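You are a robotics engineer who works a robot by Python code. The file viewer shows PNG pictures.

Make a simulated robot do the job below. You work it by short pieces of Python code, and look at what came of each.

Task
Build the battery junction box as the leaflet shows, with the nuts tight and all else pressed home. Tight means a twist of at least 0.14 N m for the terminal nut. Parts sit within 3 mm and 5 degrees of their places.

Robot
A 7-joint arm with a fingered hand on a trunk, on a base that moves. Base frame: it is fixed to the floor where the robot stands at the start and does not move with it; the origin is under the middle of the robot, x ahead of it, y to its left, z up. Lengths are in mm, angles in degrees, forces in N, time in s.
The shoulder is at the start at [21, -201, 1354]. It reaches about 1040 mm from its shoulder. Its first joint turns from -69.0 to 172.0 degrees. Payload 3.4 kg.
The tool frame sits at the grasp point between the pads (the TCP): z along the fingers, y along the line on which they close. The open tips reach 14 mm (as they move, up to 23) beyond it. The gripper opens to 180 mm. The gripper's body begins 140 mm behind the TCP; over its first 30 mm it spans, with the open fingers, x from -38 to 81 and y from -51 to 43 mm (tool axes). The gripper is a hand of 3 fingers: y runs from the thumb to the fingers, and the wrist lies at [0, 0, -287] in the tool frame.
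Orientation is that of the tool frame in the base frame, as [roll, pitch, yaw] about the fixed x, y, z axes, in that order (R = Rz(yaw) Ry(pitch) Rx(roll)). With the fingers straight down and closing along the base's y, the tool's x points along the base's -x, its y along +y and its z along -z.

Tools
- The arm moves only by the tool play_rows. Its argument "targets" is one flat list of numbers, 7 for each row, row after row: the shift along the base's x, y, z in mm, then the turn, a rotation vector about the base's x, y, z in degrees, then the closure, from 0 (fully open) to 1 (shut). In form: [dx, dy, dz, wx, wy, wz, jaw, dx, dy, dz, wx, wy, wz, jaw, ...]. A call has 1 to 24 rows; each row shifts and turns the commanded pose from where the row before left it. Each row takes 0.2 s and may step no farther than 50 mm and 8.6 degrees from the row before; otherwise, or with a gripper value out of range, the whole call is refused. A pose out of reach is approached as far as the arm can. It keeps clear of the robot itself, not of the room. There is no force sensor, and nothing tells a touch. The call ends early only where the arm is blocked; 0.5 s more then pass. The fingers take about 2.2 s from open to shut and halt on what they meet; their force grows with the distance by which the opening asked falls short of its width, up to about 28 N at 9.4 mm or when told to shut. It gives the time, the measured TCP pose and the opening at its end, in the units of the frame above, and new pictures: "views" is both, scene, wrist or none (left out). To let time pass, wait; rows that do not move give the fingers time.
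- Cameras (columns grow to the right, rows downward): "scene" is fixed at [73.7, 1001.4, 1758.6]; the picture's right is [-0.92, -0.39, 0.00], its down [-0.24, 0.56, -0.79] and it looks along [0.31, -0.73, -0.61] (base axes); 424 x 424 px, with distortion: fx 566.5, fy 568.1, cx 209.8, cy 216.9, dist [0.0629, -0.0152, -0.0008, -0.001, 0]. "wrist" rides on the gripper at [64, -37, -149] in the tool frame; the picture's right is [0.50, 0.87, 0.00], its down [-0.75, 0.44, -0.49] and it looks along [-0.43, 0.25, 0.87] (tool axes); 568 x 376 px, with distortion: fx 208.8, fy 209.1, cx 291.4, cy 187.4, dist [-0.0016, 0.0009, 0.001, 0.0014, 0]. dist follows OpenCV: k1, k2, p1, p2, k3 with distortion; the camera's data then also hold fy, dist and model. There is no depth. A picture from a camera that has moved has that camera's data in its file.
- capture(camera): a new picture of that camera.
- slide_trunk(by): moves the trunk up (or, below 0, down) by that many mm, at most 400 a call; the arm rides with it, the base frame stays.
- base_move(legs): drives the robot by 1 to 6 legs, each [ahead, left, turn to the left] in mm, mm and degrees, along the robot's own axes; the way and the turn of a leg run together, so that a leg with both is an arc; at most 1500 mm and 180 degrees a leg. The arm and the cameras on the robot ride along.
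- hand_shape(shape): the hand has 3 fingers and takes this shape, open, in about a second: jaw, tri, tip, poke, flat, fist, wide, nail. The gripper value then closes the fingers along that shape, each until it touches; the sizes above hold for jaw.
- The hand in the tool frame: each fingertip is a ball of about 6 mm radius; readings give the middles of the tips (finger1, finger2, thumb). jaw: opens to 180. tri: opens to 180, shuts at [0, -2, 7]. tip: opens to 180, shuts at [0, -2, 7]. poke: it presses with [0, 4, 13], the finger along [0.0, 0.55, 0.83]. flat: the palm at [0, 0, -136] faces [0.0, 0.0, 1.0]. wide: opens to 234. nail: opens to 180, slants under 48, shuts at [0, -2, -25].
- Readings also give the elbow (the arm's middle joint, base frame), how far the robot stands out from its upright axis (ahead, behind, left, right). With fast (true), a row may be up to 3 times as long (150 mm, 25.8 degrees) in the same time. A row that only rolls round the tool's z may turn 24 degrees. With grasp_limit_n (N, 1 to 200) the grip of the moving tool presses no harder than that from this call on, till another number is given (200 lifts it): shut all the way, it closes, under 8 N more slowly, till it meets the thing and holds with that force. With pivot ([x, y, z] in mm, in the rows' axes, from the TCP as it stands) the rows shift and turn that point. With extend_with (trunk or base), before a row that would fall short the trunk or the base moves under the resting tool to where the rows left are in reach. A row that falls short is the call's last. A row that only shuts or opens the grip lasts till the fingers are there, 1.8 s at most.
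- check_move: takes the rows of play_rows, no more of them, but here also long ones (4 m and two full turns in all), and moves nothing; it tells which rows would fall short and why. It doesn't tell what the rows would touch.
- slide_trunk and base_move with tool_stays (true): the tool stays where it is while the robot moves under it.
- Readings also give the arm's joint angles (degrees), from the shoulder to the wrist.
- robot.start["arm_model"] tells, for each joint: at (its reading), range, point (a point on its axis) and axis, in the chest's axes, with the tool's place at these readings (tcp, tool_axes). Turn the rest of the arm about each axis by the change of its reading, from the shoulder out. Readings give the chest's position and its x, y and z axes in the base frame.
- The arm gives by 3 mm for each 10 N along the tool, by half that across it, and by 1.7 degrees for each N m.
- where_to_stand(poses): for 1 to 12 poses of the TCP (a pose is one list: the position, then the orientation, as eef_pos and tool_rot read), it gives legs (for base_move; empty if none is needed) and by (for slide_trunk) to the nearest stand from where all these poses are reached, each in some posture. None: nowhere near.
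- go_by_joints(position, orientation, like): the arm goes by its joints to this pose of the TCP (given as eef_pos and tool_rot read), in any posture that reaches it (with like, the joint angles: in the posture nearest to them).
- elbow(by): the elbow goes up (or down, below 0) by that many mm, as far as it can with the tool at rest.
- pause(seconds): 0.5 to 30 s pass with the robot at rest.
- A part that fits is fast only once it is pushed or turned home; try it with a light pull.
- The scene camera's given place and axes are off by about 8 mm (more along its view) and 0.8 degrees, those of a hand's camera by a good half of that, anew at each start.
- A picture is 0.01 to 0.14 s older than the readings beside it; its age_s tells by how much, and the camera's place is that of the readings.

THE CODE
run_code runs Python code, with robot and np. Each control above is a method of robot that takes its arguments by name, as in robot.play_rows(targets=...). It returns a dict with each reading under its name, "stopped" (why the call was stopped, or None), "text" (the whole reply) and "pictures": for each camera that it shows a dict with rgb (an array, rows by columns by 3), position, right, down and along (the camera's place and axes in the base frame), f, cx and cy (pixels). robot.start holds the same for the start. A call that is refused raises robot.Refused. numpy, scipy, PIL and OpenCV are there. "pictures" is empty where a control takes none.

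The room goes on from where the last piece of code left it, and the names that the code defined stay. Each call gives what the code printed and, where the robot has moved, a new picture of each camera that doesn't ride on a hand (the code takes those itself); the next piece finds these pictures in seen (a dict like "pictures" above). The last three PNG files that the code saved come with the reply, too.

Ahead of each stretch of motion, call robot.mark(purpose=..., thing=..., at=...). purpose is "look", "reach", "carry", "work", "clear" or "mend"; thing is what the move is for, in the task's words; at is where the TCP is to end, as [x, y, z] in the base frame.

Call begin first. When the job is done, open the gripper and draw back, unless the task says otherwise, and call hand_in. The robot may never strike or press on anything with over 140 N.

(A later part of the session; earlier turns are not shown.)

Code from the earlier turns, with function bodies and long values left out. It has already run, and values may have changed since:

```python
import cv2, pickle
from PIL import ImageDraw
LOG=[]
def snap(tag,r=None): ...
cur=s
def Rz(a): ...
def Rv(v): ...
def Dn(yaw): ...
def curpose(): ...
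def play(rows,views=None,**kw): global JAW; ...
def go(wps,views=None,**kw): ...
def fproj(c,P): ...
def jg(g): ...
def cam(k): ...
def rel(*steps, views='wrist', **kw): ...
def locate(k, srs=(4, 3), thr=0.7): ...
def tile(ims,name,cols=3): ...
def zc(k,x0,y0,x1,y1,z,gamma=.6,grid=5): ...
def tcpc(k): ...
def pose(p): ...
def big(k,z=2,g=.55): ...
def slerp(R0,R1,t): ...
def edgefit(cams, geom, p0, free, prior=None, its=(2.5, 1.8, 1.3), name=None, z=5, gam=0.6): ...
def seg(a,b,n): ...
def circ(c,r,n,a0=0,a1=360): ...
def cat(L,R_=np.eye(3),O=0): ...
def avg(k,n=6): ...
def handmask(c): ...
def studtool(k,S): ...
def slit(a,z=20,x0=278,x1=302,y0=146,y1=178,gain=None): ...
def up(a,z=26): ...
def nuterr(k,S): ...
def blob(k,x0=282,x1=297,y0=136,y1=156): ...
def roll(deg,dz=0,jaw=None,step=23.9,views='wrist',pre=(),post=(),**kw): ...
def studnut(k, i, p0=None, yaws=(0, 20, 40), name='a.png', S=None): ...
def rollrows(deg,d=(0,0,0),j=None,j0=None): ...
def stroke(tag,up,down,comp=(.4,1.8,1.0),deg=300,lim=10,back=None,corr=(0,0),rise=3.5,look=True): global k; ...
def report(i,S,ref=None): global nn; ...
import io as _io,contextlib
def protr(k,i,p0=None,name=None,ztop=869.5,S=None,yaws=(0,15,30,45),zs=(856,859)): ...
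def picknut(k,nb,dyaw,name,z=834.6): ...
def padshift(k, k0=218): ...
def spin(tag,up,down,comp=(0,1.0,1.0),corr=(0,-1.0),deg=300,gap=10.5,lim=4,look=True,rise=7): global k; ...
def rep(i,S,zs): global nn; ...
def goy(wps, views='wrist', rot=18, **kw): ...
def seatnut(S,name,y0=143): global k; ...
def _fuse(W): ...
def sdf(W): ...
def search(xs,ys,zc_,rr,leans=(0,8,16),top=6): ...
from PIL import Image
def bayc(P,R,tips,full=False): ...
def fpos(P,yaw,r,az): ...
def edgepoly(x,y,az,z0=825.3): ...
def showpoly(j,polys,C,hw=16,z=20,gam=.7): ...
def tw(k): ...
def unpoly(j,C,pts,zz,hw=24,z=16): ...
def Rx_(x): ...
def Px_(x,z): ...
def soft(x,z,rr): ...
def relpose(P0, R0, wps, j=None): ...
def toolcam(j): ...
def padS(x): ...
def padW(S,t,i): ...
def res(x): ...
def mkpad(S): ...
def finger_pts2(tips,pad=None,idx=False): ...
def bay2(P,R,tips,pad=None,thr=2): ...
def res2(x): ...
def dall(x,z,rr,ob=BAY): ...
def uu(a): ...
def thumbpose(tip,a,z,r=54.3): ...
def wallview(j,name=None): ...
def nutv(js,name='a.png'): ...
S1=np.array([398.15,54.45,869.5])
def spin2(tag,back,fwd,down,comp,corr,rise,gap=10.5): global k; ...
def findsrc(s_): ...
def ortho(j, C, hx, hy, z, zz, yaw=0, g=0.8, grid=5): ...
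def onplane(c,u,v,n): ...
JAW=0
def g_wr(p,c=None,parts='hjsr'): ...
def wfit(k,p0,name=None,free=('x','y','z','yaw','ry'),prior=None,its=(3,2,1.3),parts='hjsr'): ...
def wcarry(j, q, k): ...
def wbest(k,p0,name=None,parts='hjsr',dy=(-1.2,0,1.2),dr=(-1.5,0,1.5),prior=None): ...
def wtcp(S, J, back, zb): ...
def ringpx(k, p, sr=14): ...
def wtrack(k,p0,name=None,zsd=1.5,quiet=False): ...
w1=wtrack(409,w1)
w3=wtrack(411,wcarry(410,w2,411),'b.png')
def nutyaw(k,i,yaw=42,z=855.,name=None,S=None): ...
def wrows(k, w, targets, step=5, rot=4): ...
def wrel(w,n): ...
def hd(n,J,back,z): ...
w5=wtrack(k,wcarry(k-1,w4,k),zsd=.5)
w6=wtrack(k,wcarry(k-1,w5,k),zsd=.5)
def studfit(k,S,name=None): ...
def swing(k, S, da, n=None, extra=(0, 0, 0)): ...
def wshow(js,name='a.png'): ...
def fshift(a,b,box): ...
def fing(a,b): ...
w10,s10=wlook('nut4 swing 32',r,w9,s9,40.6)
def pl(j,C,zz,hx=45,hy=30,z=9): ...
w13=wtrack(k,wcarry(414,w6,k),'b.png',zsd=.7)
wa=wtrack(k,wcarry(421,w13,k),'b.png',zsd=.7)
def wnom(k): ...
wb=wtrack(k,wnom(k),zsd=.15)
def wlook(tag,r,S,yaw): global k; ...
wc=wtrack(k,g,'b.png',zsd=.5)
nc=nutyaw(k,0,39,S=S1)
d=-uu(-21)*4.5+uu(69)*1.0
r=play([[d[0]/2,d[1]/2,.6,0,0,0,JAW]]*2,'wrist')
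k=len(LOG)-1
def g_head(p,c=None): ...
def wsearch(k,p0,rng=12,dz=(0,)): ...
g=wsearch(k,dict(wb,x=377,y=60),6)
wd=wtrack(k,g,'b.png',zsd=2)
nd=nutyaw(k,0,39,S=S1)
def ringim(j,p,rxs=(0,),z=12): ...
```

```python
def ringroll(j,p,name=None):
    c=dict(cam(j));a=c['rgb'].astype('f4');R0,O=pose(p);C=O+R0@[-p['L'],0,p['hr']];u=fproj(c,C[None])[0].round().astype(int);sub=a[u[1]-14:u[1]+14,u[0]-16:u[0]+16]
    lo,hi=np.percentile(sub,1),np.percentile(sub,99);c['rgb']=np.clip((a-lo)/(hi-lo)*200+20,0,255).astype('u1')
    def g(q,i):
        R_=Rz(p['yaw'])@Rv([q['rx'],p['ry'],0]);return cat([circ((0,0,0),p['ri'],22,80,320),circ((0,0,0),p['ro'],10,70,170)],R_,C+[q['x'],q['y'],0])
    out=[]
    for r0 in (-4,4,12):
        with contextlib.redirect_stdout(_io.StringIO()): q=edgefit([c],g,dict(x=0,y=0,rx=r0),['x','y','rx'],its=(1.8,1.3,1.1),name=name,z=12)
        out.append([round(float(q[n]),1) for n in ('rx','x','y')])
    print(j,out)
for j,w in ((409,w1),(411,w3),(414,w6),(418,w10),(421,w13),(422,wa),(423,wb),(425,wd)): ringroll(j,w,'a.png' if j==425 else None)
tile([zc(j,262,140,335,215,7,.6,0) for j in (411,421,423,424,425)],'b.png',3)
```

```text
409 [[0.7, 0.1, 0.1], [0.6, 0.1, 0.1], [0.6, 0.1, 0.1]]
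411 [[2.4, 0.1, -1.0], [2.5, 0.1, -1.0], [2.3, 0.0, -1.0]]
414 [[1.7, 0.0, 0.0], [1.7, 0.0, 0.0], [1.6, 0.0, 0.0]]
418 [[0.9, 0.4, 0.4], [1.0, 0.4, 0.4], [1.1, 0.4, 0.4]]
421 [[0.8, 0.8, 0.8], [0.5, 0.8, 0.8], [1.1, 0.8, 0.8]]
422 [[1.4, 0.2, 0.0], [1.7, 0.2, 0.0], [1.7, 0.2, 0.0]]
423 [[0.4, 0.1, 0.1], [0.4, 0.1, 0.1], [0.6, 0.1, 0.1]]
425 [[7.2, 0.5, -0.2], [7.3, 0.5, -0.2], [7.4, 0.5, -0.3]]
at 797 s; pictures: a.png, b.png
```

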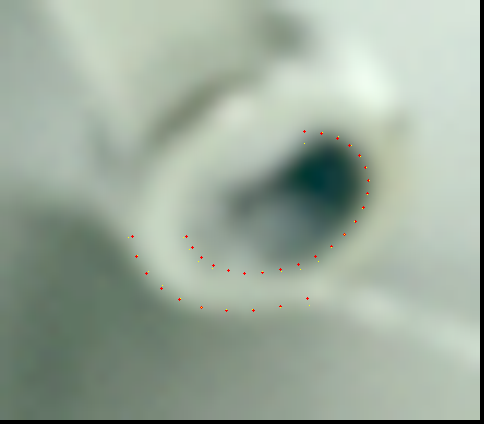

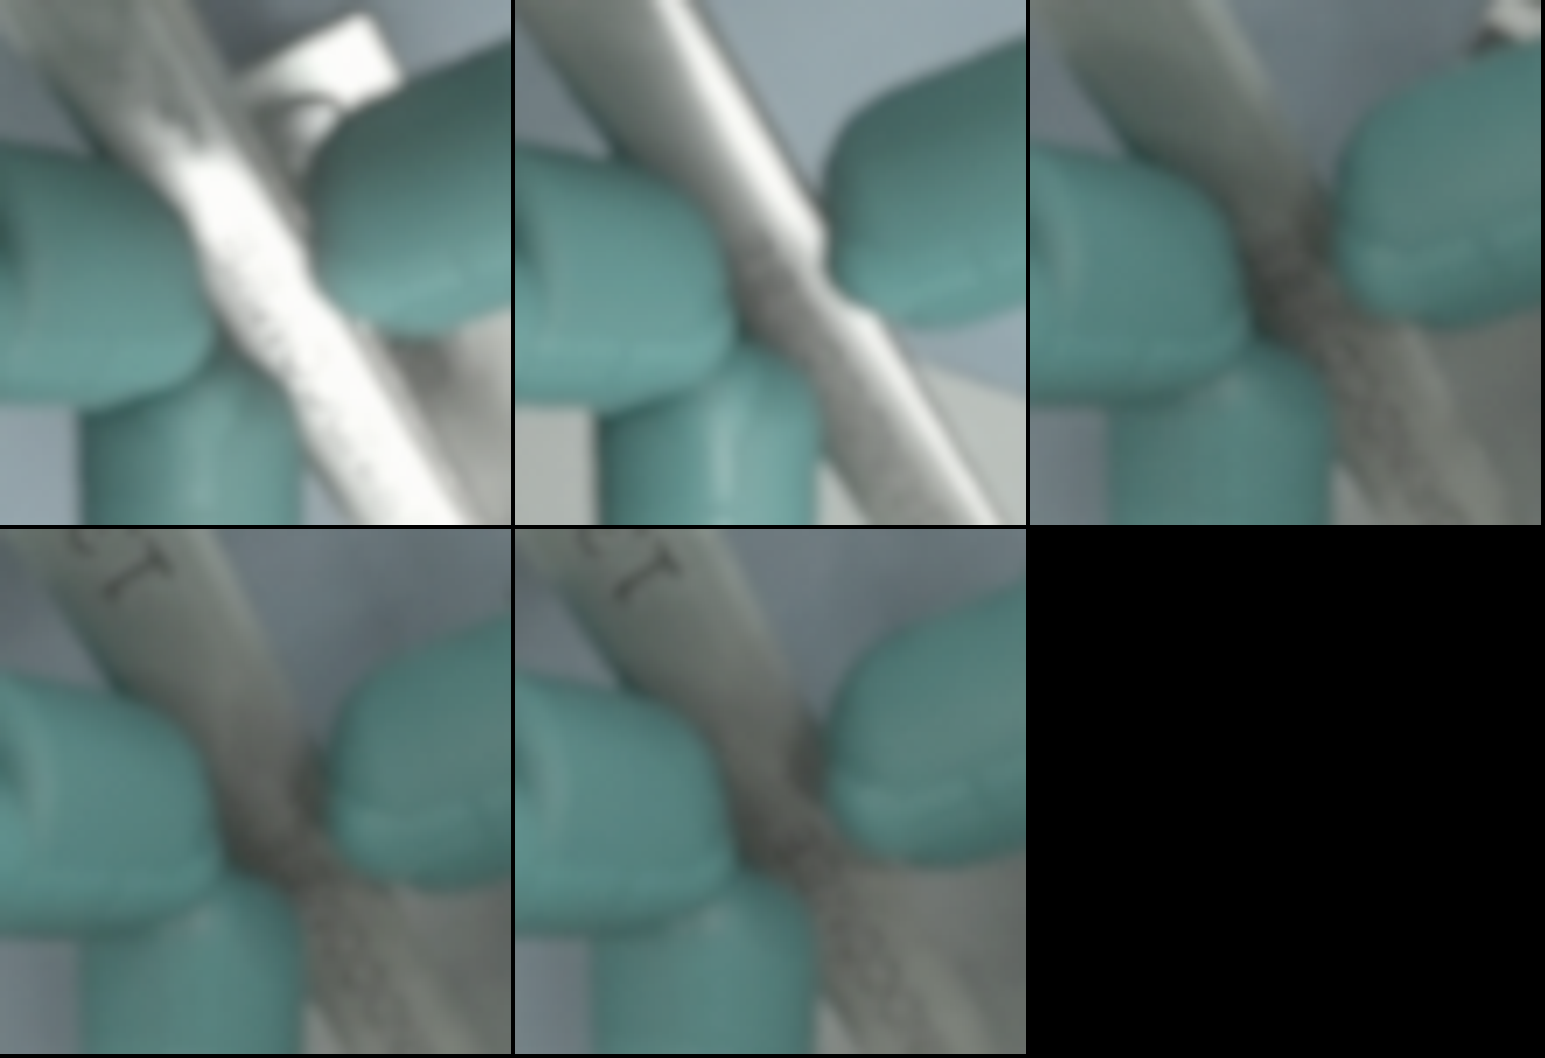

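```python
def wtilt(k,w,drx=0,dry=0,shift=(0,0,0),dyaw=0,n=3):
    # turn the hand about the head: drx about the handle axis, dry about its left axis
    H=np.array([w['x'],w['y'],w['z']+3]);off=tcpc(k)[0]-H;v=np.r_[uu(w['yaw'])*drx+uu(w['yaw']+90)*dry,dyaw]/n;rows=[]
    for i in range(n): o2=Rv(v)@off;rows.append([*(o2-off+np.array(shift)/n),*v,JAW]);off=o2
    return rows
wd=wtrack(k,dict(wd,rx=6.5),zsd=2);wrel(wd,nd);KW,WW=k,dict(wd)
r=play(wtilt(k,wd,-6.5,0,np.r_[-uu(-21)*1.5,1.3],1.0),'wrist');snap('jaw levelled',r);k=len(LOG)-1;avg(k,4);locate(k)
we=wtrack(k,wsearch(k,wcarry(KW,WW,k),3),'b.png',zsd=1);ne=nutyaw(k,0,39,S=S1);wrel(we,ne);ringroll(k,we);print(we['rx'],we['ry'])
def jawview(js,ws,name='a.png',z=13): tile([ortho(j,(w['x']+6*uu(w['yaw']+15)[0],w['y']+6*uu(w['yaw']+15)[1]),21,21,z,862,yaw=w['yaw']+15-90,g=.7) for j,w in zip(js,ws)],name,3)
jawview((413,k-1,k),(w5,wd,we))
```

```text
425 head [382.9  60.4 855.8] J -21.7 | in tool [ 35.2 -48.9 -15.1] az -59.7 pitch 0.1 ring [350.1 262.4] 16 TCP [338.3 100.8 840.5]
   nut in jaw: along 16.1 left -0.7, jaw-nut yaw -1.2, head z 855.8
t 798.5 pos [336.1, 100.6, 842.0] rot [176.6, -5.8, -95.1] gap 6.3 stop None q [62.5, 18.1, -101.5, 106.2, 62.8, -84.8, -81.1]
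   tips [[16.0, 10.9, -24.7], [-6.4, 1.6, -25.1], [-0.4, -5.0, -25.5]]
pic 426 jaw levelled [376.1  47.6 995.1]
locate 426 [-0.14, -0.12, -0.71, 0.02, -0.02, 0.02] tabL:0.1 slot1:0.1 strip2:0.5
426 head [382.3  62.4 858. ] J -19.6 | in tool [ 34.4 -49.4 -14.7] az -60.8 pitch -0.6 ring [352.7 262.5] 14 TCP [335.4  99.8 842.8]
426 x=397.94(0.09) y=53.79(0.10) yaw=39.87(1.99) af=13.27(0.13) med 0.17
   nut in jaw: along 17.6 left -2.9, jaw-nut yaw 0.6, head z 858.0
426 [[2.8, 1.6, -0.1], [2.4, 1.7, -0.2], [2.8, 1.6, -0.2]]
0.1013975561991542 0.7046067118703956
at 799 s; pictures: scene, b.png, a.png
```

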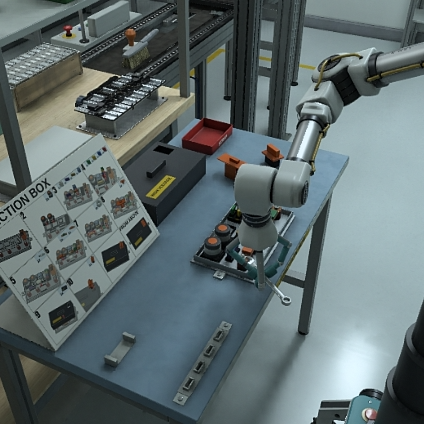

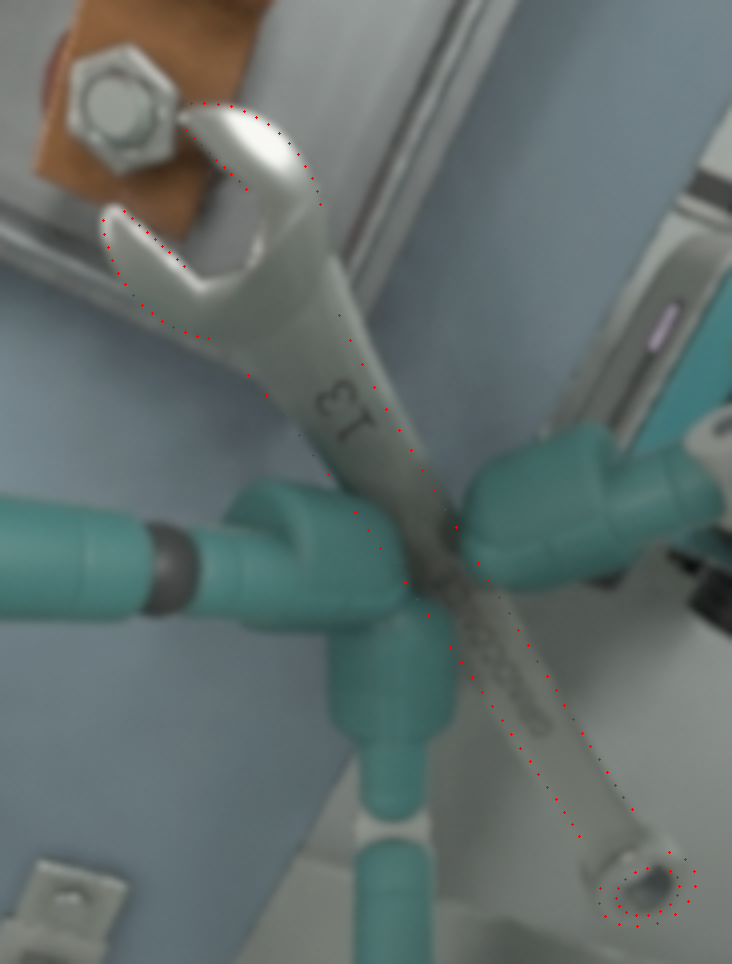

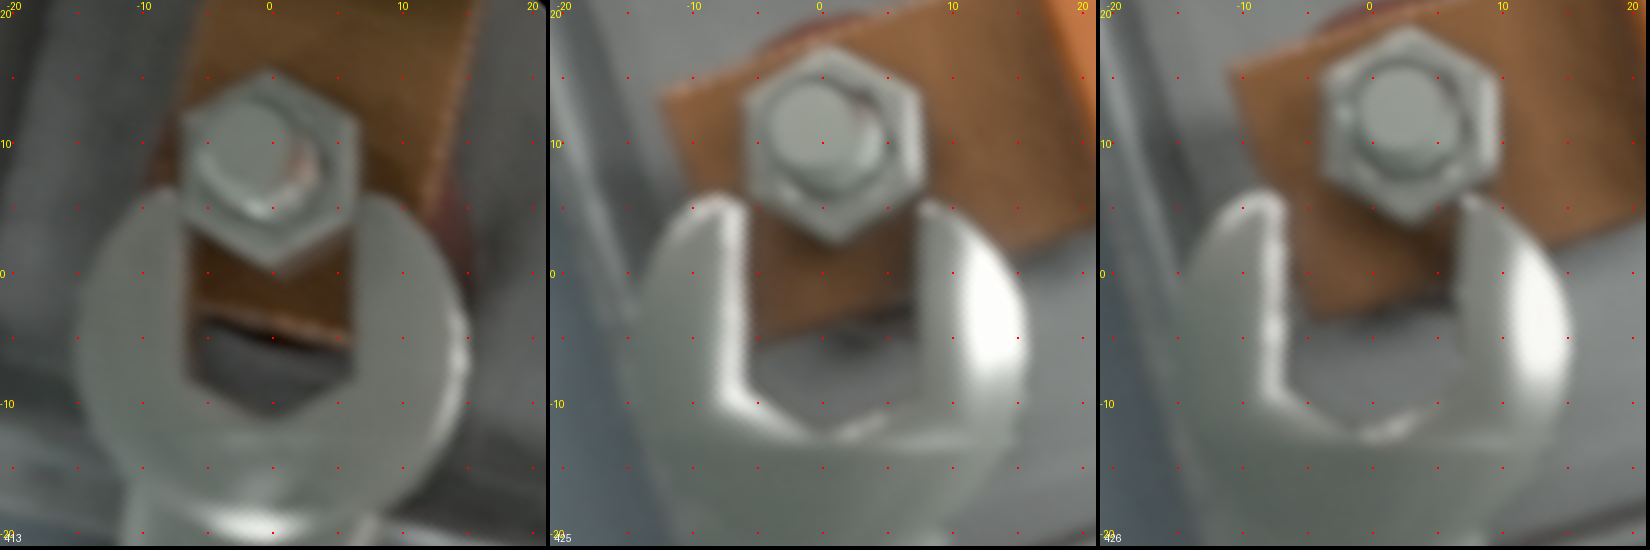

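```python
robot.mark(purpose='work',thing='terminal nut',at=(tcpc(k)[0]+[11,-7,0]).tolist())
def wstep(tag,w,S,yaw,along=0,left=0,dz=0,dJ=0,n=2,zsd=.7,fitnut=None):
    # move the head by along/left/dz in the jaw's frame, then measure again
    global k
    J=w['yaw']+15;k0=k;r=play(wtilt(k,w,0,0,np.r_[uu(J)*along+uu(J+90)*left,dz],dJ,n),'wrist');snap(tag,r);k=len(LOG)-1;avg(k,4);locate(k)
    w2=wtrack(k,wsearch(k,wcarry(k0,w,k),3),zsd=zsd);s=studfit(k,(S['x'],S['y'])) if fitnut is None else nutyaw(k,fitnut,yaw,S=(S['x'],S['y']));wrel(w2,dict(s,yaw=yaw));return w2,s
wf,sf=wstep('jaw shifted',we,ne,39.5,0,-2.8,0,-.5,fitnut=0);jawview((k-1,k),(we,wf))
```

```text
t 799.3 pos [334.6, 98.8, 842.0] rot [176.5, -5.7, -95.7] gap 6.3 stop None q [62.3, 18.4, -101.5, 106.2, 62.8, -84.6, -80.8]
   tips [[16.0, 10.9, -24.7], [-6.4, 1.6, -25.1], [-0.4, -5.0, -25.5]]
pic 427 jaw shifted [374.4  45.7 992.9]
locate 427 [-0.75, 0.04, -1.99, -0.01, -0.06, 0.02] tabL:0.1 slot1:0.1 strip2:0.5
427 head [382.5  60.8 857. ] J -19.4 | in tool [ 34.2 -50.3 -14.8] az -61.6 pitch -0.2 ring [353.5 261.4] 14 TCP [334.9  98.6 842. ]
427 x=397.67(0.10) y=53.71(0.08) yaw=39.59(1.83) af=13.33(0.13) med 0.18
   nut in jaw: along 16.7 left -1.6, jaw-nut yaw 1.1, head z 857.0
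at 799 s; pictures: scene, a.png
```

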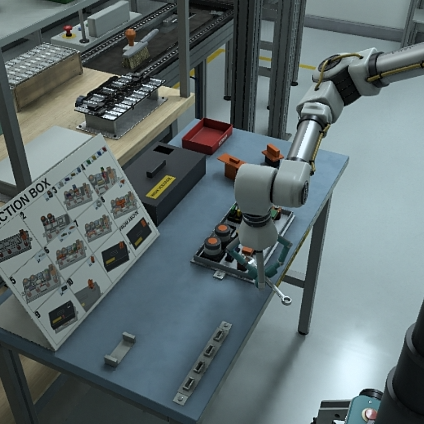

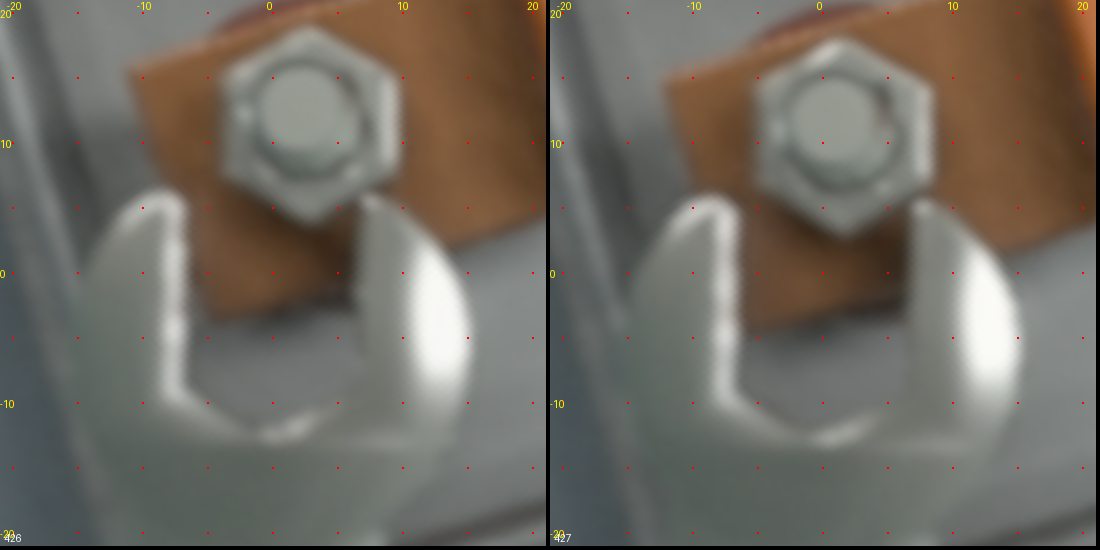

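```python
wg,sg=wstep('jaw swept',wf,sf,39.5,1.2,-2.2,.6,-.8,n=3,fitnut=0);jawview((k-1,k),(wf,wg));fing(422,k)
```

```text
t 800.2 pos [336.8, 96.9, 841.8] rot [176.4, -5.6, -96.3] gap 6.3 stop None q [62.3, 18.7, -101.3, 106.3, 62.9, -84.6, -80.6]
   tips [[16.0, 10.9, -24.7], [-5.2, 2.9, -25.0], [-0.4, -5.0, -25.5]]
pic 428 jaw swept [376.6  43.9 994. ]
locate 428 [0.35, -0.07, -0.85, -0.02, 0.01, 0.01] tabL:0.2 slot1:0.1 strip2:0.4
428 head [382.7  59.2 857.7] J -19.8 | in tool [ 34.1 -49.7 -15.3] az -61.7 pitch 0.3 ring [353.7 260.7] 15 TCP [336.   97.4 842.3]
428 x=397.94(0.10) y=53.76(0.10) yaw=39.75(2.04) af=13.30(0.13) med 0.20
   nut in jaw: along 16.2 left 0.0, jaw-nut yaw 0.7, head z 857.7
   finger1 [0.2 0.9] thumb [-0.   0.2] finger2 [-0.1  0.2]
at 800 s; pictures: scene, a.png
```

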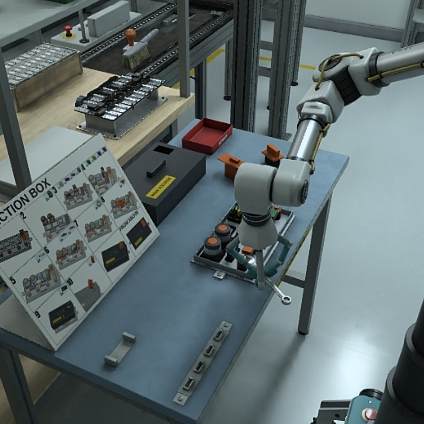

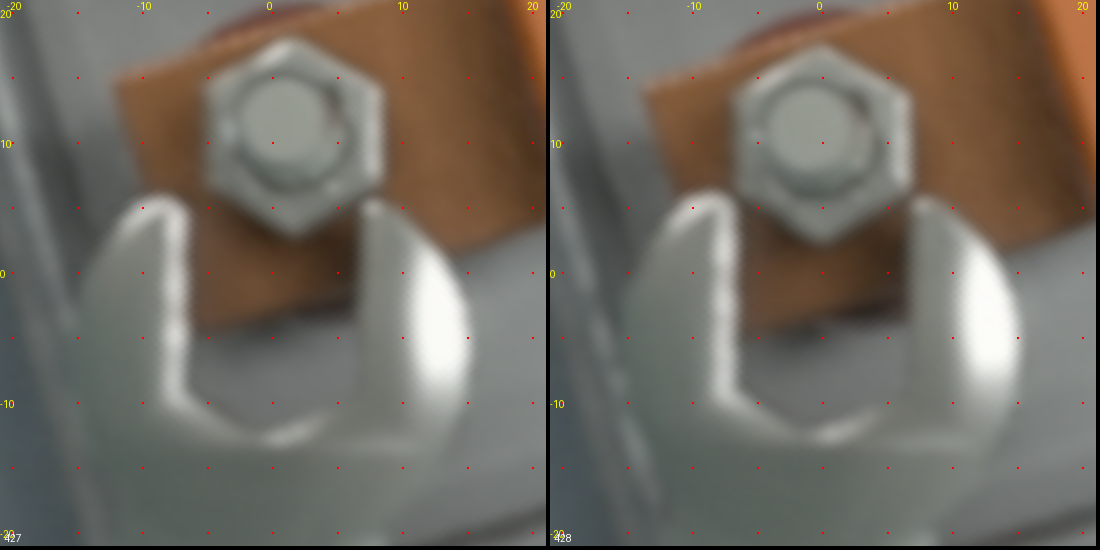

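```python
wh,sh=wstep('jaw entering nut1',wg,sg,39.5,2.5,0,0,0,n=2,fitnut=0);jawview((k-1,k),(wg,wh));fing(422,k);ringroll(k,wh)
```

```text
t 800.7 pos [336.9, 98.1, 841.7] rot [176.4, -5.6, -96.3] gap 6.4 stop None q [62.4, 18.7, -101.2, 106.2, 63.0, -84.6, -80.7]
   tips [[15.7, 11.5, -25.2], [-5.2, 2.9, -25.0], [-0.4, -5.0, -25.5]]
pic 429 jaw entering nut1 [375.6  44.3 994.4]
locate 429 [-0.4, -0.24, -1.74, -0.02, -0.08, 0.08] tabL:0.2 slot1:0.0 strip2:0.4
429 head [382.4  59.2 858.6] J -20.0 | in tool [ 34.4 -49.4 -15.1] az -61.6 pitch -0.2 ring [354.1 262.3] 15 TCP [336.2  97.7 843.3]
429 x=397.74(0.08) y=53.75(0.09) yaw=39.22(1.99) af=13.31(0.12) med 0.18
   nut in jaw: along 16.2 left 0.1, jaw-nut yaw 0.5, head z 858.6
   finger1 [0.6 1.3] thumb [0.1 0.3] finger2 [0.1 0.3]
429 [[2.6, 1.5, -0.1], [2.7, 1.5, -0.1], [10.0, 1.2, -1.0]]
at 801 s; pictures: scene, a.png
```

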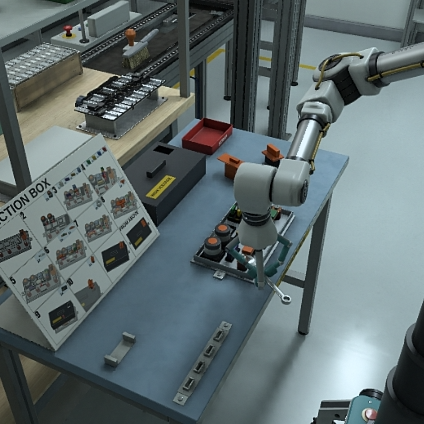

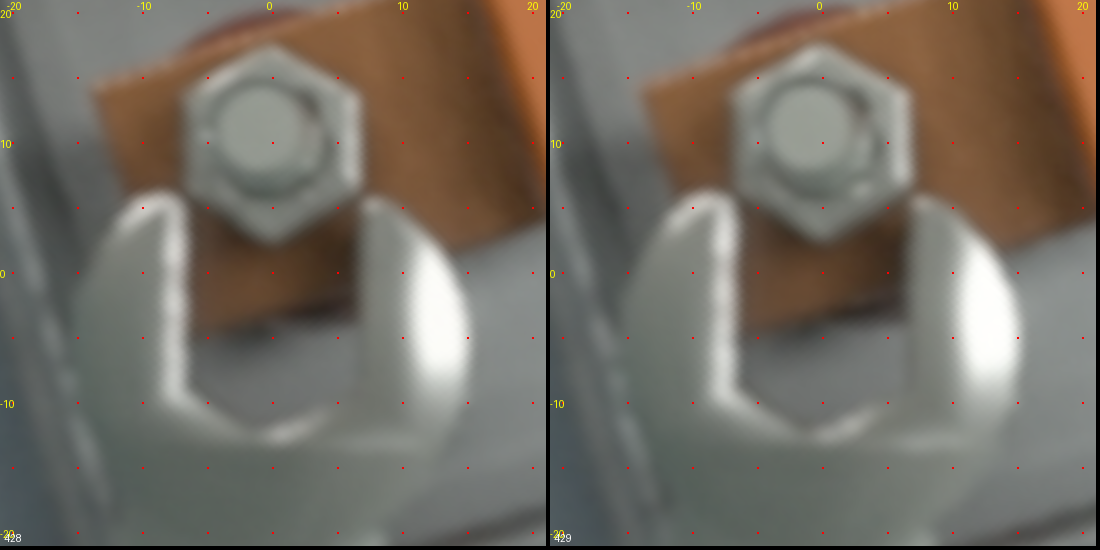

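```python
wi,si=wstep('jaw swept left',wh,sh,39.5,-.3,2.0,0,0,n=4,fitnut=0);jawview((k-1,k),(wh,wi));fing(422,k)
```

```text
t 801.6 pos [339.5, 97.6, 841.8] rot [176.5, -5.7, -96.3] gap 6.4 stop None q [62.4, 18.6, -101.2, 106.0, 63.0, -84.6, -80.8]
   tips [[16.2, 10.2, -25.0], [-5.2, 2.9, -25.0], [-0.4, -5.0, -25.5]]
pic 430 jaw swept left [379.1  43.5 995.6]
locate 430 [0.95, 0.4, 0.29, -0.03, 0.04, 0.05] tabL:0.2 slot1:0.1 strip2:0.4
430 head [382.4  59.3 858.3] J -20.7 | in tool [ 34.2 -47.8 -14.9] az -60.8 pitch -0.4 ring [353.8 263.8] 14 TCP [337.6  97.2 843. ]
430 x=397.85(0.09) y=53.68(0.08) yaw=39.81(1.93) af=13.33(0.13) med 0.18
   nut in jaw: along 16.5 left 0.3, jaw-nut yaw -0.2, head z 858.3
   finger1 [0.4 1.1] thumb [0.4 0.5] finger2 [0.4 0.2]
at 802 s; pictures: scene, a.png
```

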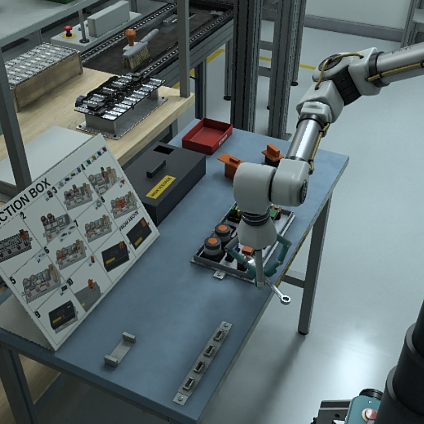

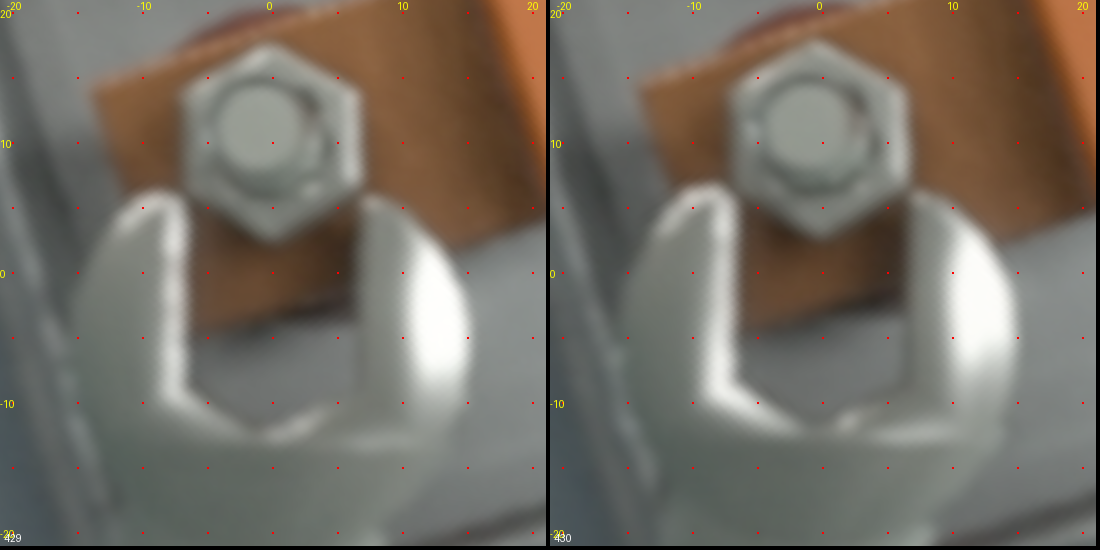

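```python
robot.mark(purpose='mend',thing='wrench',at=(tcpc(k)[0]+[-7,3,1]).tolist())
wj,sj=wstep('backed off nut1',wi,si,39.5,-7,0,0,0,n=3,fitnut=0);jawview((k-1,k),(wi,wj));fing(422,k);ringroll(k,wj,'b.png')
tile([ringim(k-1,wi,(0,)),ringim(k,wj,(0,)),ringim(k,wj,(-8,8))],'c.png',3)
```

```text
t 802.8 pos [331.6, 99.8, 842.0] rot [176.5, -5.6, -96.1] gap 6.4 stop None q [62.1, 18.3, -101.3, 106.6, 62.7, -84.9, -79.9]
   tips [[16.2, 10.2, -25.0], [-5.2, 2.9, -25.0], [-0.4, -5.0, -25.5]]
pic 431 backed off nut1 [372.5  46.9 994.8]
locate 431 [0.15, 0.62, -0.48, -0.08, -0.0, -0.02] tabL:0.1 slot1:0.1 strip2:0.2
431 head [377.7  63.5 857.3] J -19.7 | in tool [ 33.8 -48.9 -14.1] az -61.7 pitch -0.9 ring [355.  263.1] 16 TCP [331.8 101.2 843. ]
431 x=397.87(0.07) y=53.71(0.08) yaw=39.39(1.84) af=13.25(0.10) med 0.16
   nut in jaw: along 22.3 left -2.4, jaw-nut yaw 0.8, head z 857.3
   finger1 [-0.1  0.5] thumb [0.1 0.4] finger2 [0.2 0.2]
431 [[5.1, 1.5, -0.3], [5.1, 1.5, -0.3], [5.3, 1.5, -0.3]]
at 803 s; pictures: scene, a.png, b.png, c.png
```

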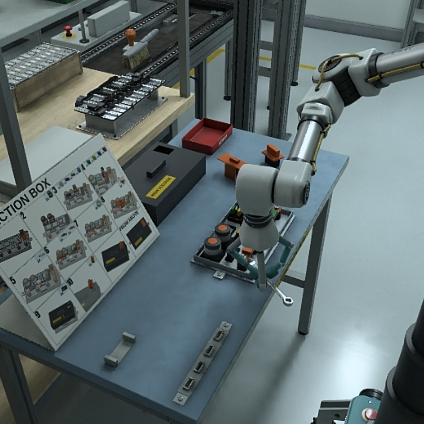

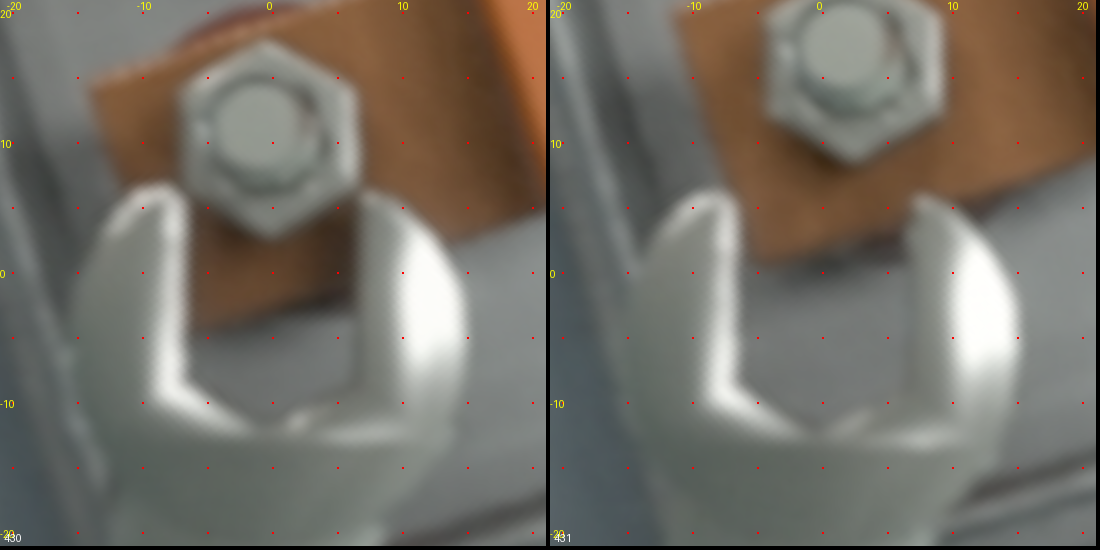

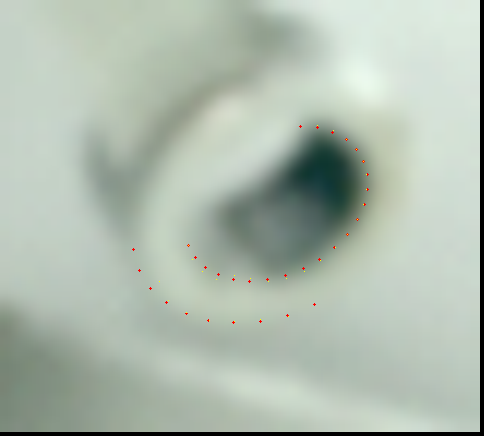

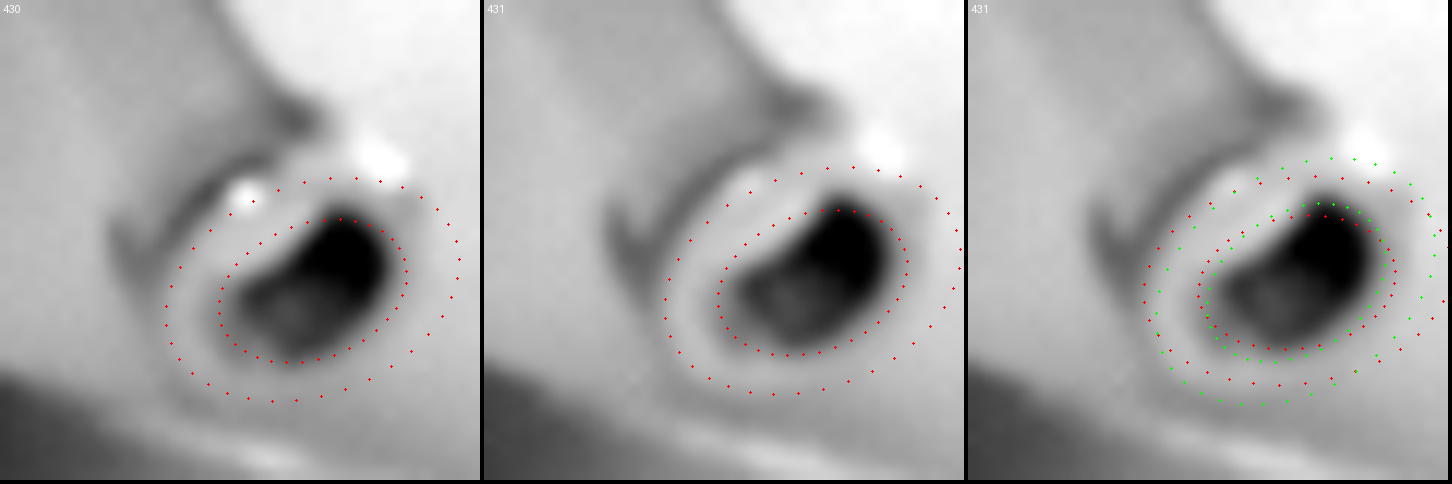

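```python
tile([ortho(j,(400,170),130,110,3.3,820,yaw=0,grid=10) for j in (422,372,359,378)],'a.png',2)
print(JAW,cur['eef_pos'],cur['tool_rot'])
```

```text
1.0 [331.6, 99.8, 842.0] [176.5, -5.6, -96.1]
at 803 s; pictures: a.png
```

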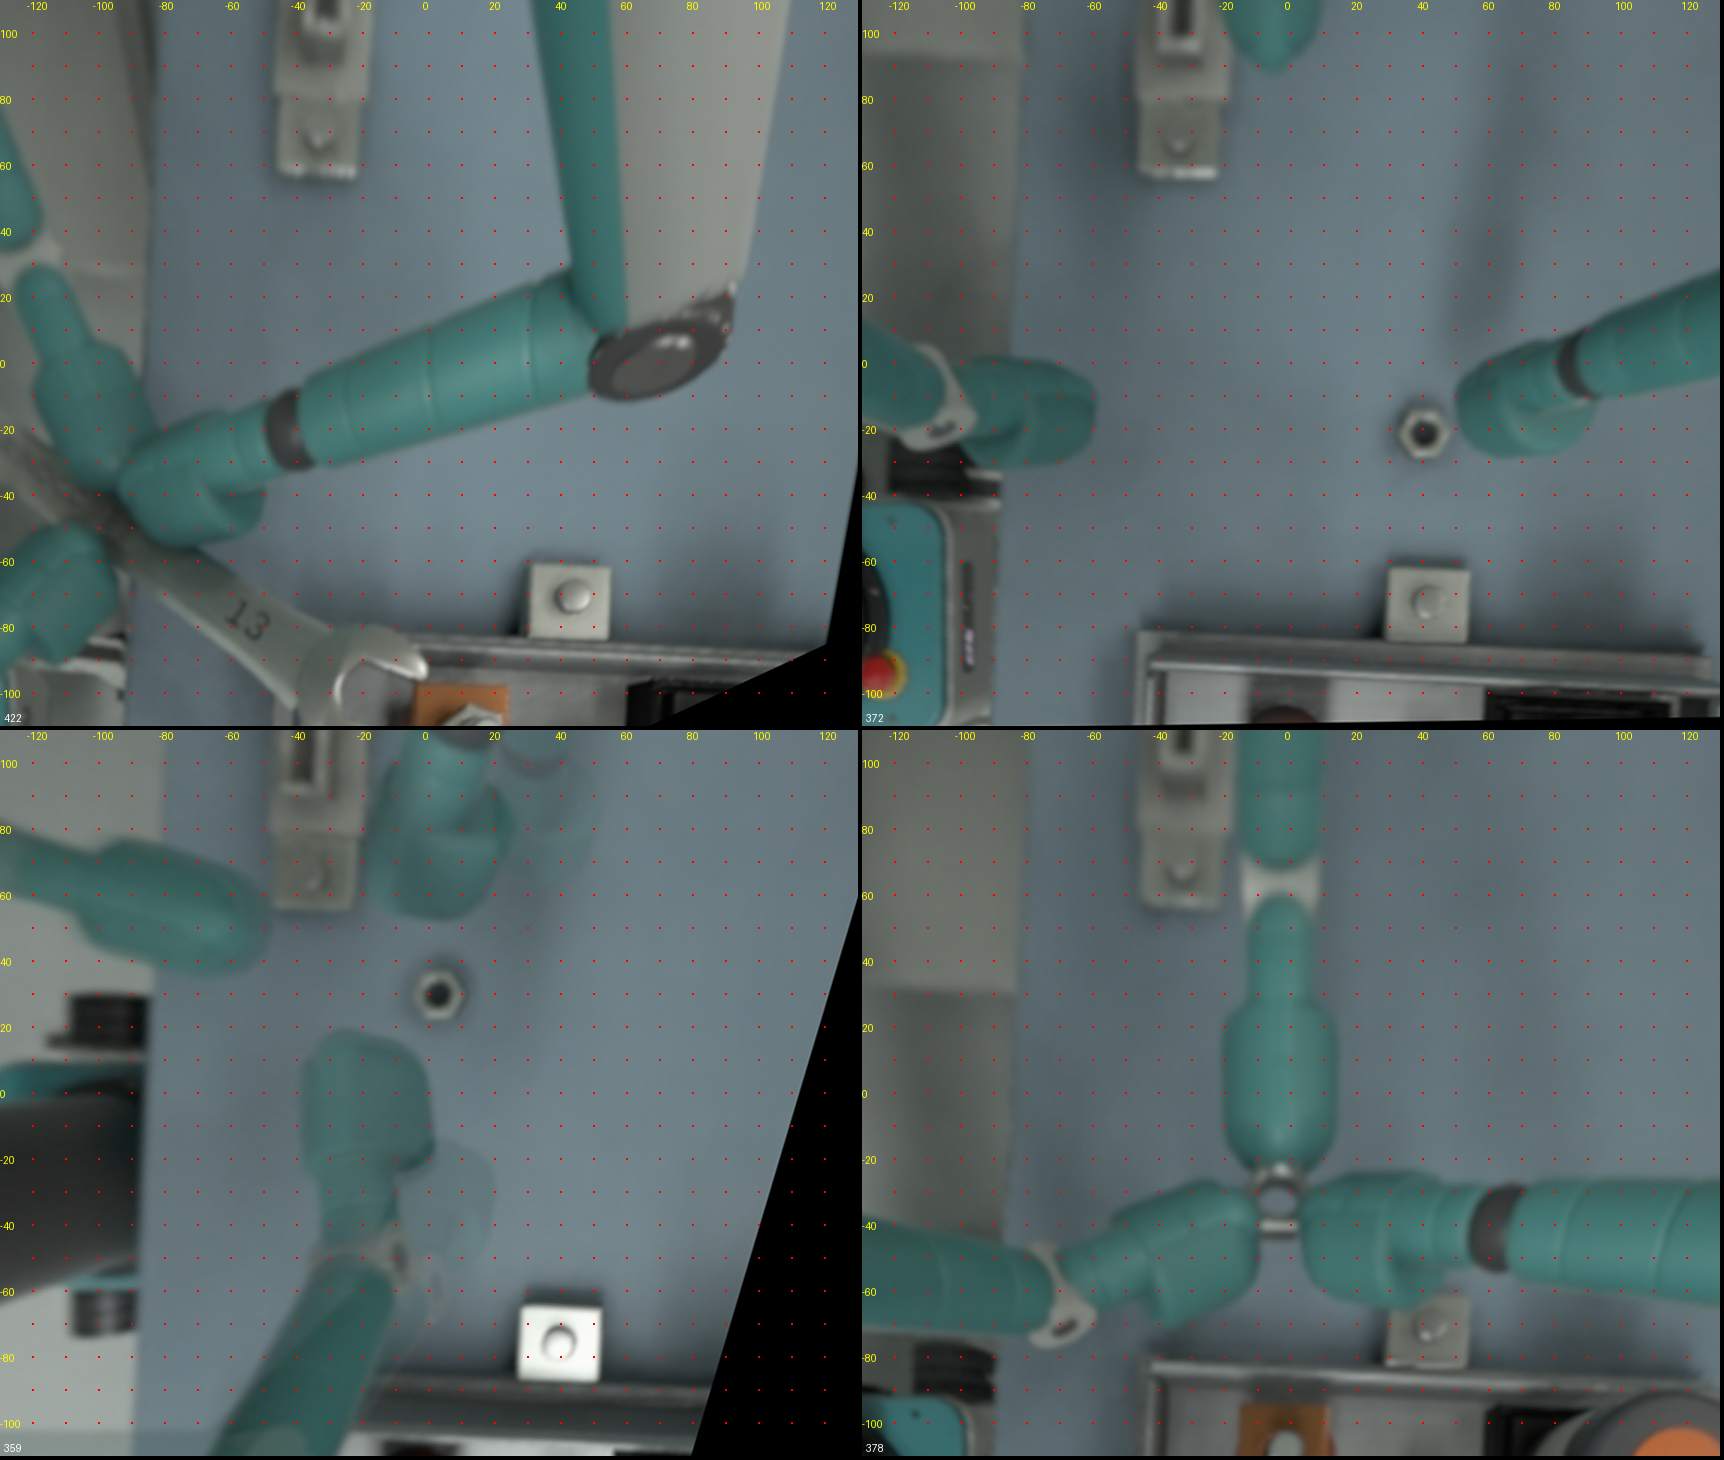

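```python
robot.mark(purpose='mend',thing='wrench',at=[415,165,802])
p0,R0=curpose();Rt=Dn(274)
r=go([(p0+[2,12,2],slerp(R0,Rt,.15),None,13),(p0+[10,32,3],slerp(R0,Rt,.4),None,22),([385,158,838],slerp(R0,Rt,.85),None,24),([411,165,820],Rt,None,17),([415,165,808],Rt,None,12),([415,165,801.5],Rt,None,3.5)],'wrist');snap('wrench laid',r);k=len(LOG)-1;avg(k,3)
wk=wtrack(k,wsearch(k,dict(wcarry(k-1,wj,k),z=819.6,rx=0,ry=0),5),zsd=.5);ringroll(k,wk)
r=rel((0,0,0,0,jg(32),1));snap('wrench let go',r);k=len(LOG)-1;avg(k,3)
wl=wtrack(k,wsearch(k,dict(wk,z=819.6,rx=0,ry=0),4),'b.png',zsd=.5);ringroll(k,wl)
tile([zc(j,190,30,370,290,4,.7,0) for j in (k-1,k)],'a.png',2)
```

```text
t 805.3 pos [415.1, 166.6, 802.6] rot [-179.8, 0.1, -86.5] gap 6.9 stop None q [62.1, 8.9, -102.3, 86.8, 61.8, -73.4, -98.0]
   tips [[16.2, 10.1, -26.4], [-4.8, 1.6, -25.1], [-0.4, -5.0, -25.5]]
pic 432 wrench laid [454.6 105.4 953.4]
432 head [465.  136.  820.1] J -10.4 | in tool [ 34.2 -48.6 -16.2] az -61.1 pitch -0.1 ring [353.  264.1] 28 TCP [414.4 167.2 803.8]
432 [[6.2, -0.6, 0.2], [6.1, -0.6, 0.3], [6.3, -0.6, 0.3]]
t 806.4 pos [415.4, 166.8, 801.5] rot [-179.7, 0.2, -86.5] gap 32.7 stop None q [61.9, 9.0, -102.4, 86.7, 61.6, -73.2, -98.0]
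   tips [[19.5, 10.6, -25.9], [-19.0, 10.9, -25.3], [-0.4, -22.7, -25.0]]
pic 433 wrench let go [455.2 103.7 950.6]
433 head [466.2 135.6 818.5] J -10.5 | in tool [ 33.1 -49.1 -17.3] az -61.0 pitch -0.4 ring [351.1 266.4] 35 TCP [415.3 165.7 801.1]
433 [[-0.2, -0.3, 0.2], [-0.1, -0.3, 0.2], [-0.3, -0.3, 0.2]]
at 806 s; pictures: scene, b.png, a.png
```

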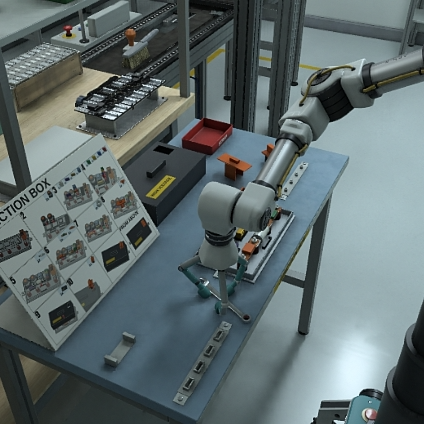

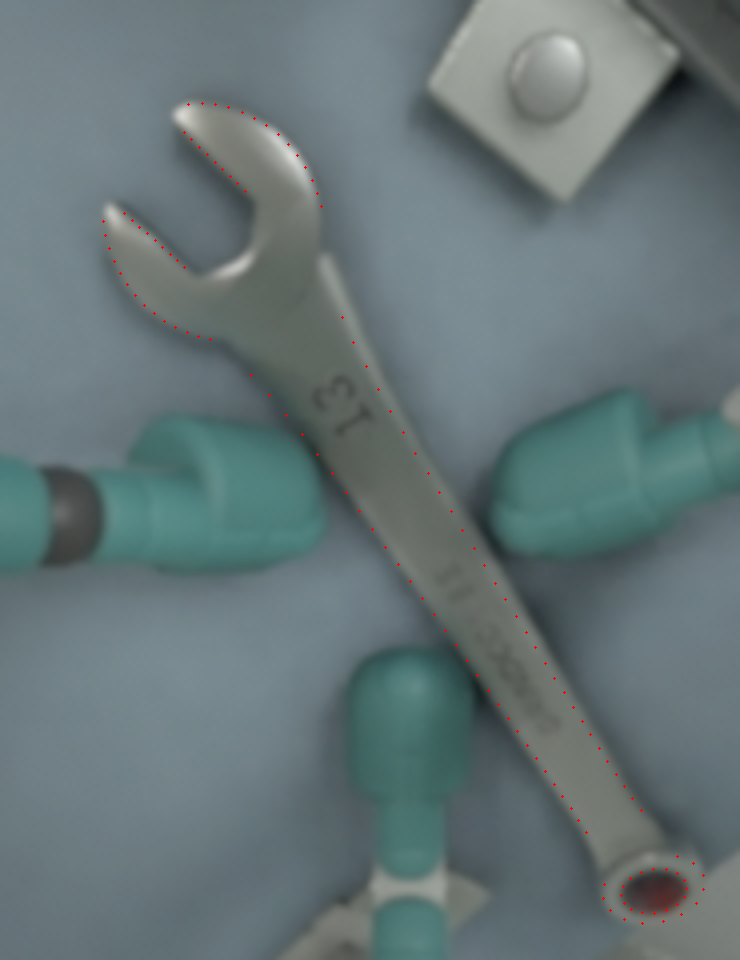

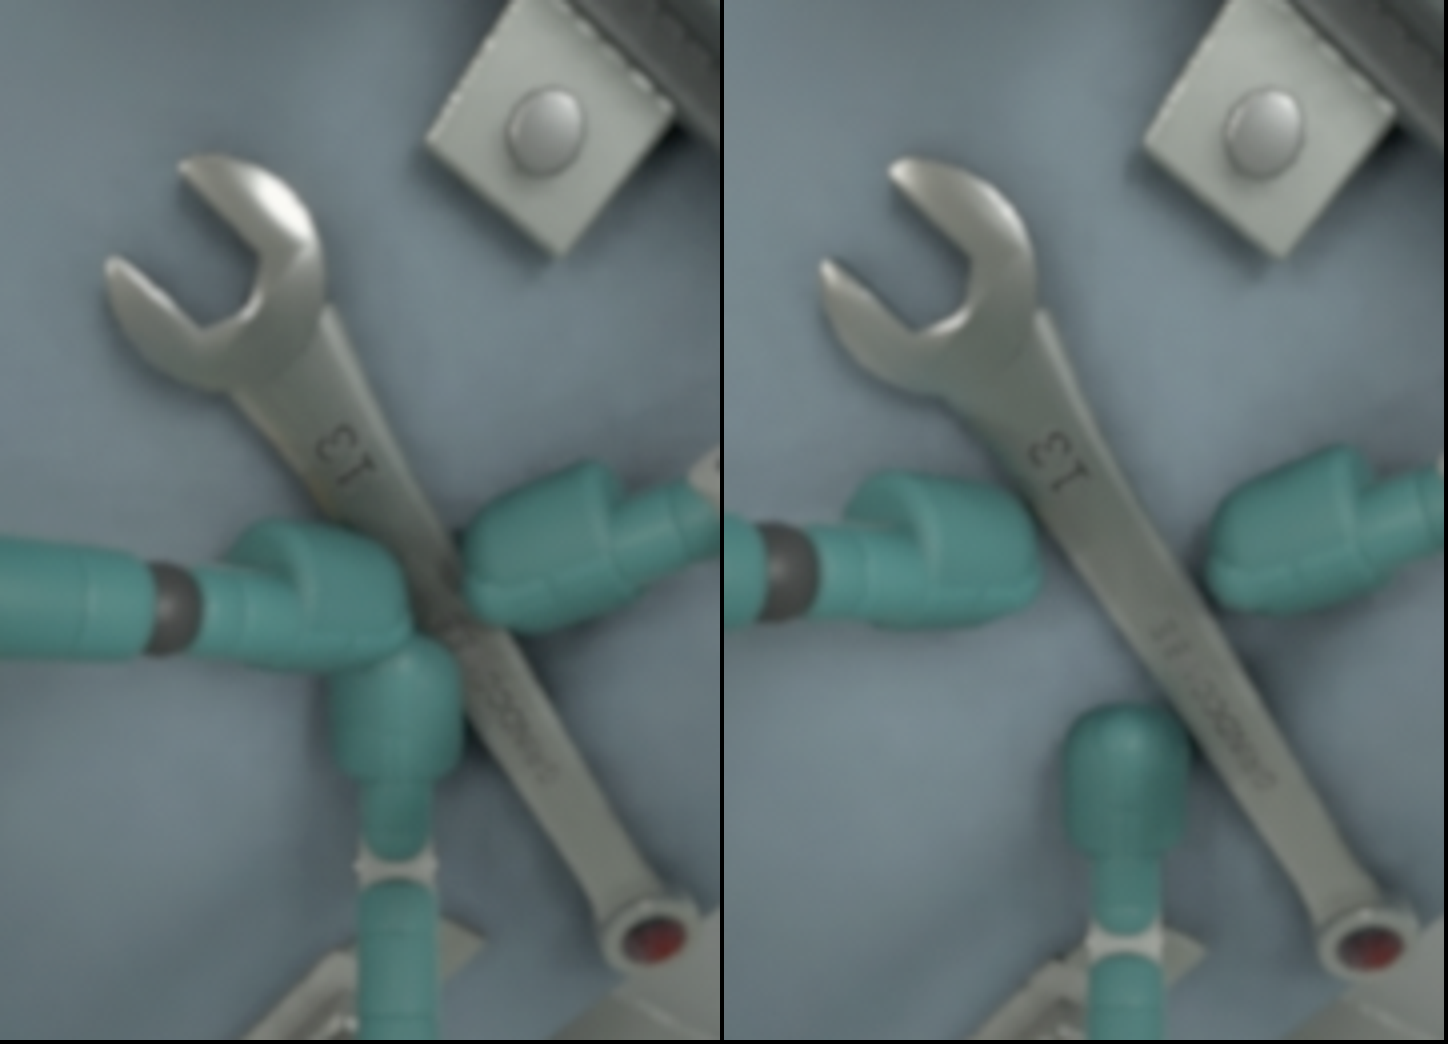

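```python
A=wl['yaw'];d=-uu(A)*9.2+uu(A+90)*1.0
r=rel((d[0]/2,d[1]/2,1.5,0,None,1),(d[0]/2,d[1]/2,-2.3,0,None,1),(0,0,0,0,1.0,1),grasp_limit_n=5);snap('wrench regripped',r);k=len(LOG)-1;avg(k,3)
WH=np.array([38.7,-55.8,-17.6]);WAZ=-60.6
wm=wtrack(k,wsearch(k,wnom(k),4),zsd=.3);ringroll(k,wm)
r=rel((0,0,4,0,None,1),(0,0,8,0,None,1));snap('wrench up 2',r);k=len(LOG)-1;avg(k,3)
wn=wtrack(k,wsearch(k,wnom(k),4),'b.png',zsd=.3);ringroll(k,wn);fing(411,k)
tile([zc(j,190,30,370,290,4,.7,0) for j in (k-1,k)],'a.png',2)
```

```text
t 808.6 pos [409.5, 172.0, 802.8] rot [-179.7, 0.2, -86.5] gap 4.2 stop None q [61.7, 8.6, -102.5, 87.4, 61.1, -73.6, -96.9]
   tips [[16.1, 10.1, -25.4], [-6.2, 3.4, -23.8], [0.5, -6.0, -23.8]]
pic 434 wrench regripped [448.7 110.6 952.1]
434 head [466.2 136.4 819.2] J -11.4 | in tool [ 39.7 -55.2 -16.5] az -60.1 pitch -0.1 ring [347.4 259.2] 34 TCP [408.8 172.6 802.6]
434 [[-0.1, -0.4, 0.2], [-0.3, -0.4, 0.2], [-0.2, -0.4, 0.2]]
t 809.7 pos [408.2, 170.5, 812.5] rot [-179.8, 0.2, -86.5] gap 6.6 stop None q [62.4, 9.1, -102.0, 89.0, 61.6, -74.6, -96.4]
   tips [[16.4, 9.5, -25.2], [-5.8, 2.2, -25.1], [-0.1, -5.0, -26.6]]
pic 435 wrench up 2 [447.3 110.1 962.4]
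435 head [465.1 136.4 829.9] J -11.1 | in tool [ 39.2 -55.8 -16.9] az -60.4 pitch -0.5 ring [347.7 259.9] 19 TCP [407.1 172.1 812.9]
435 [[3.4, -0.0, -0.7], [3.6, 0.0, -0.7], [3.5, 0.0, -0.7]]
   finger1 [-1.2 -0.4] thumb [ 0.  -0.4] finger2 [ 0.2 -0.2]
at 810 s; pictures: scene, b.png, a.png
```

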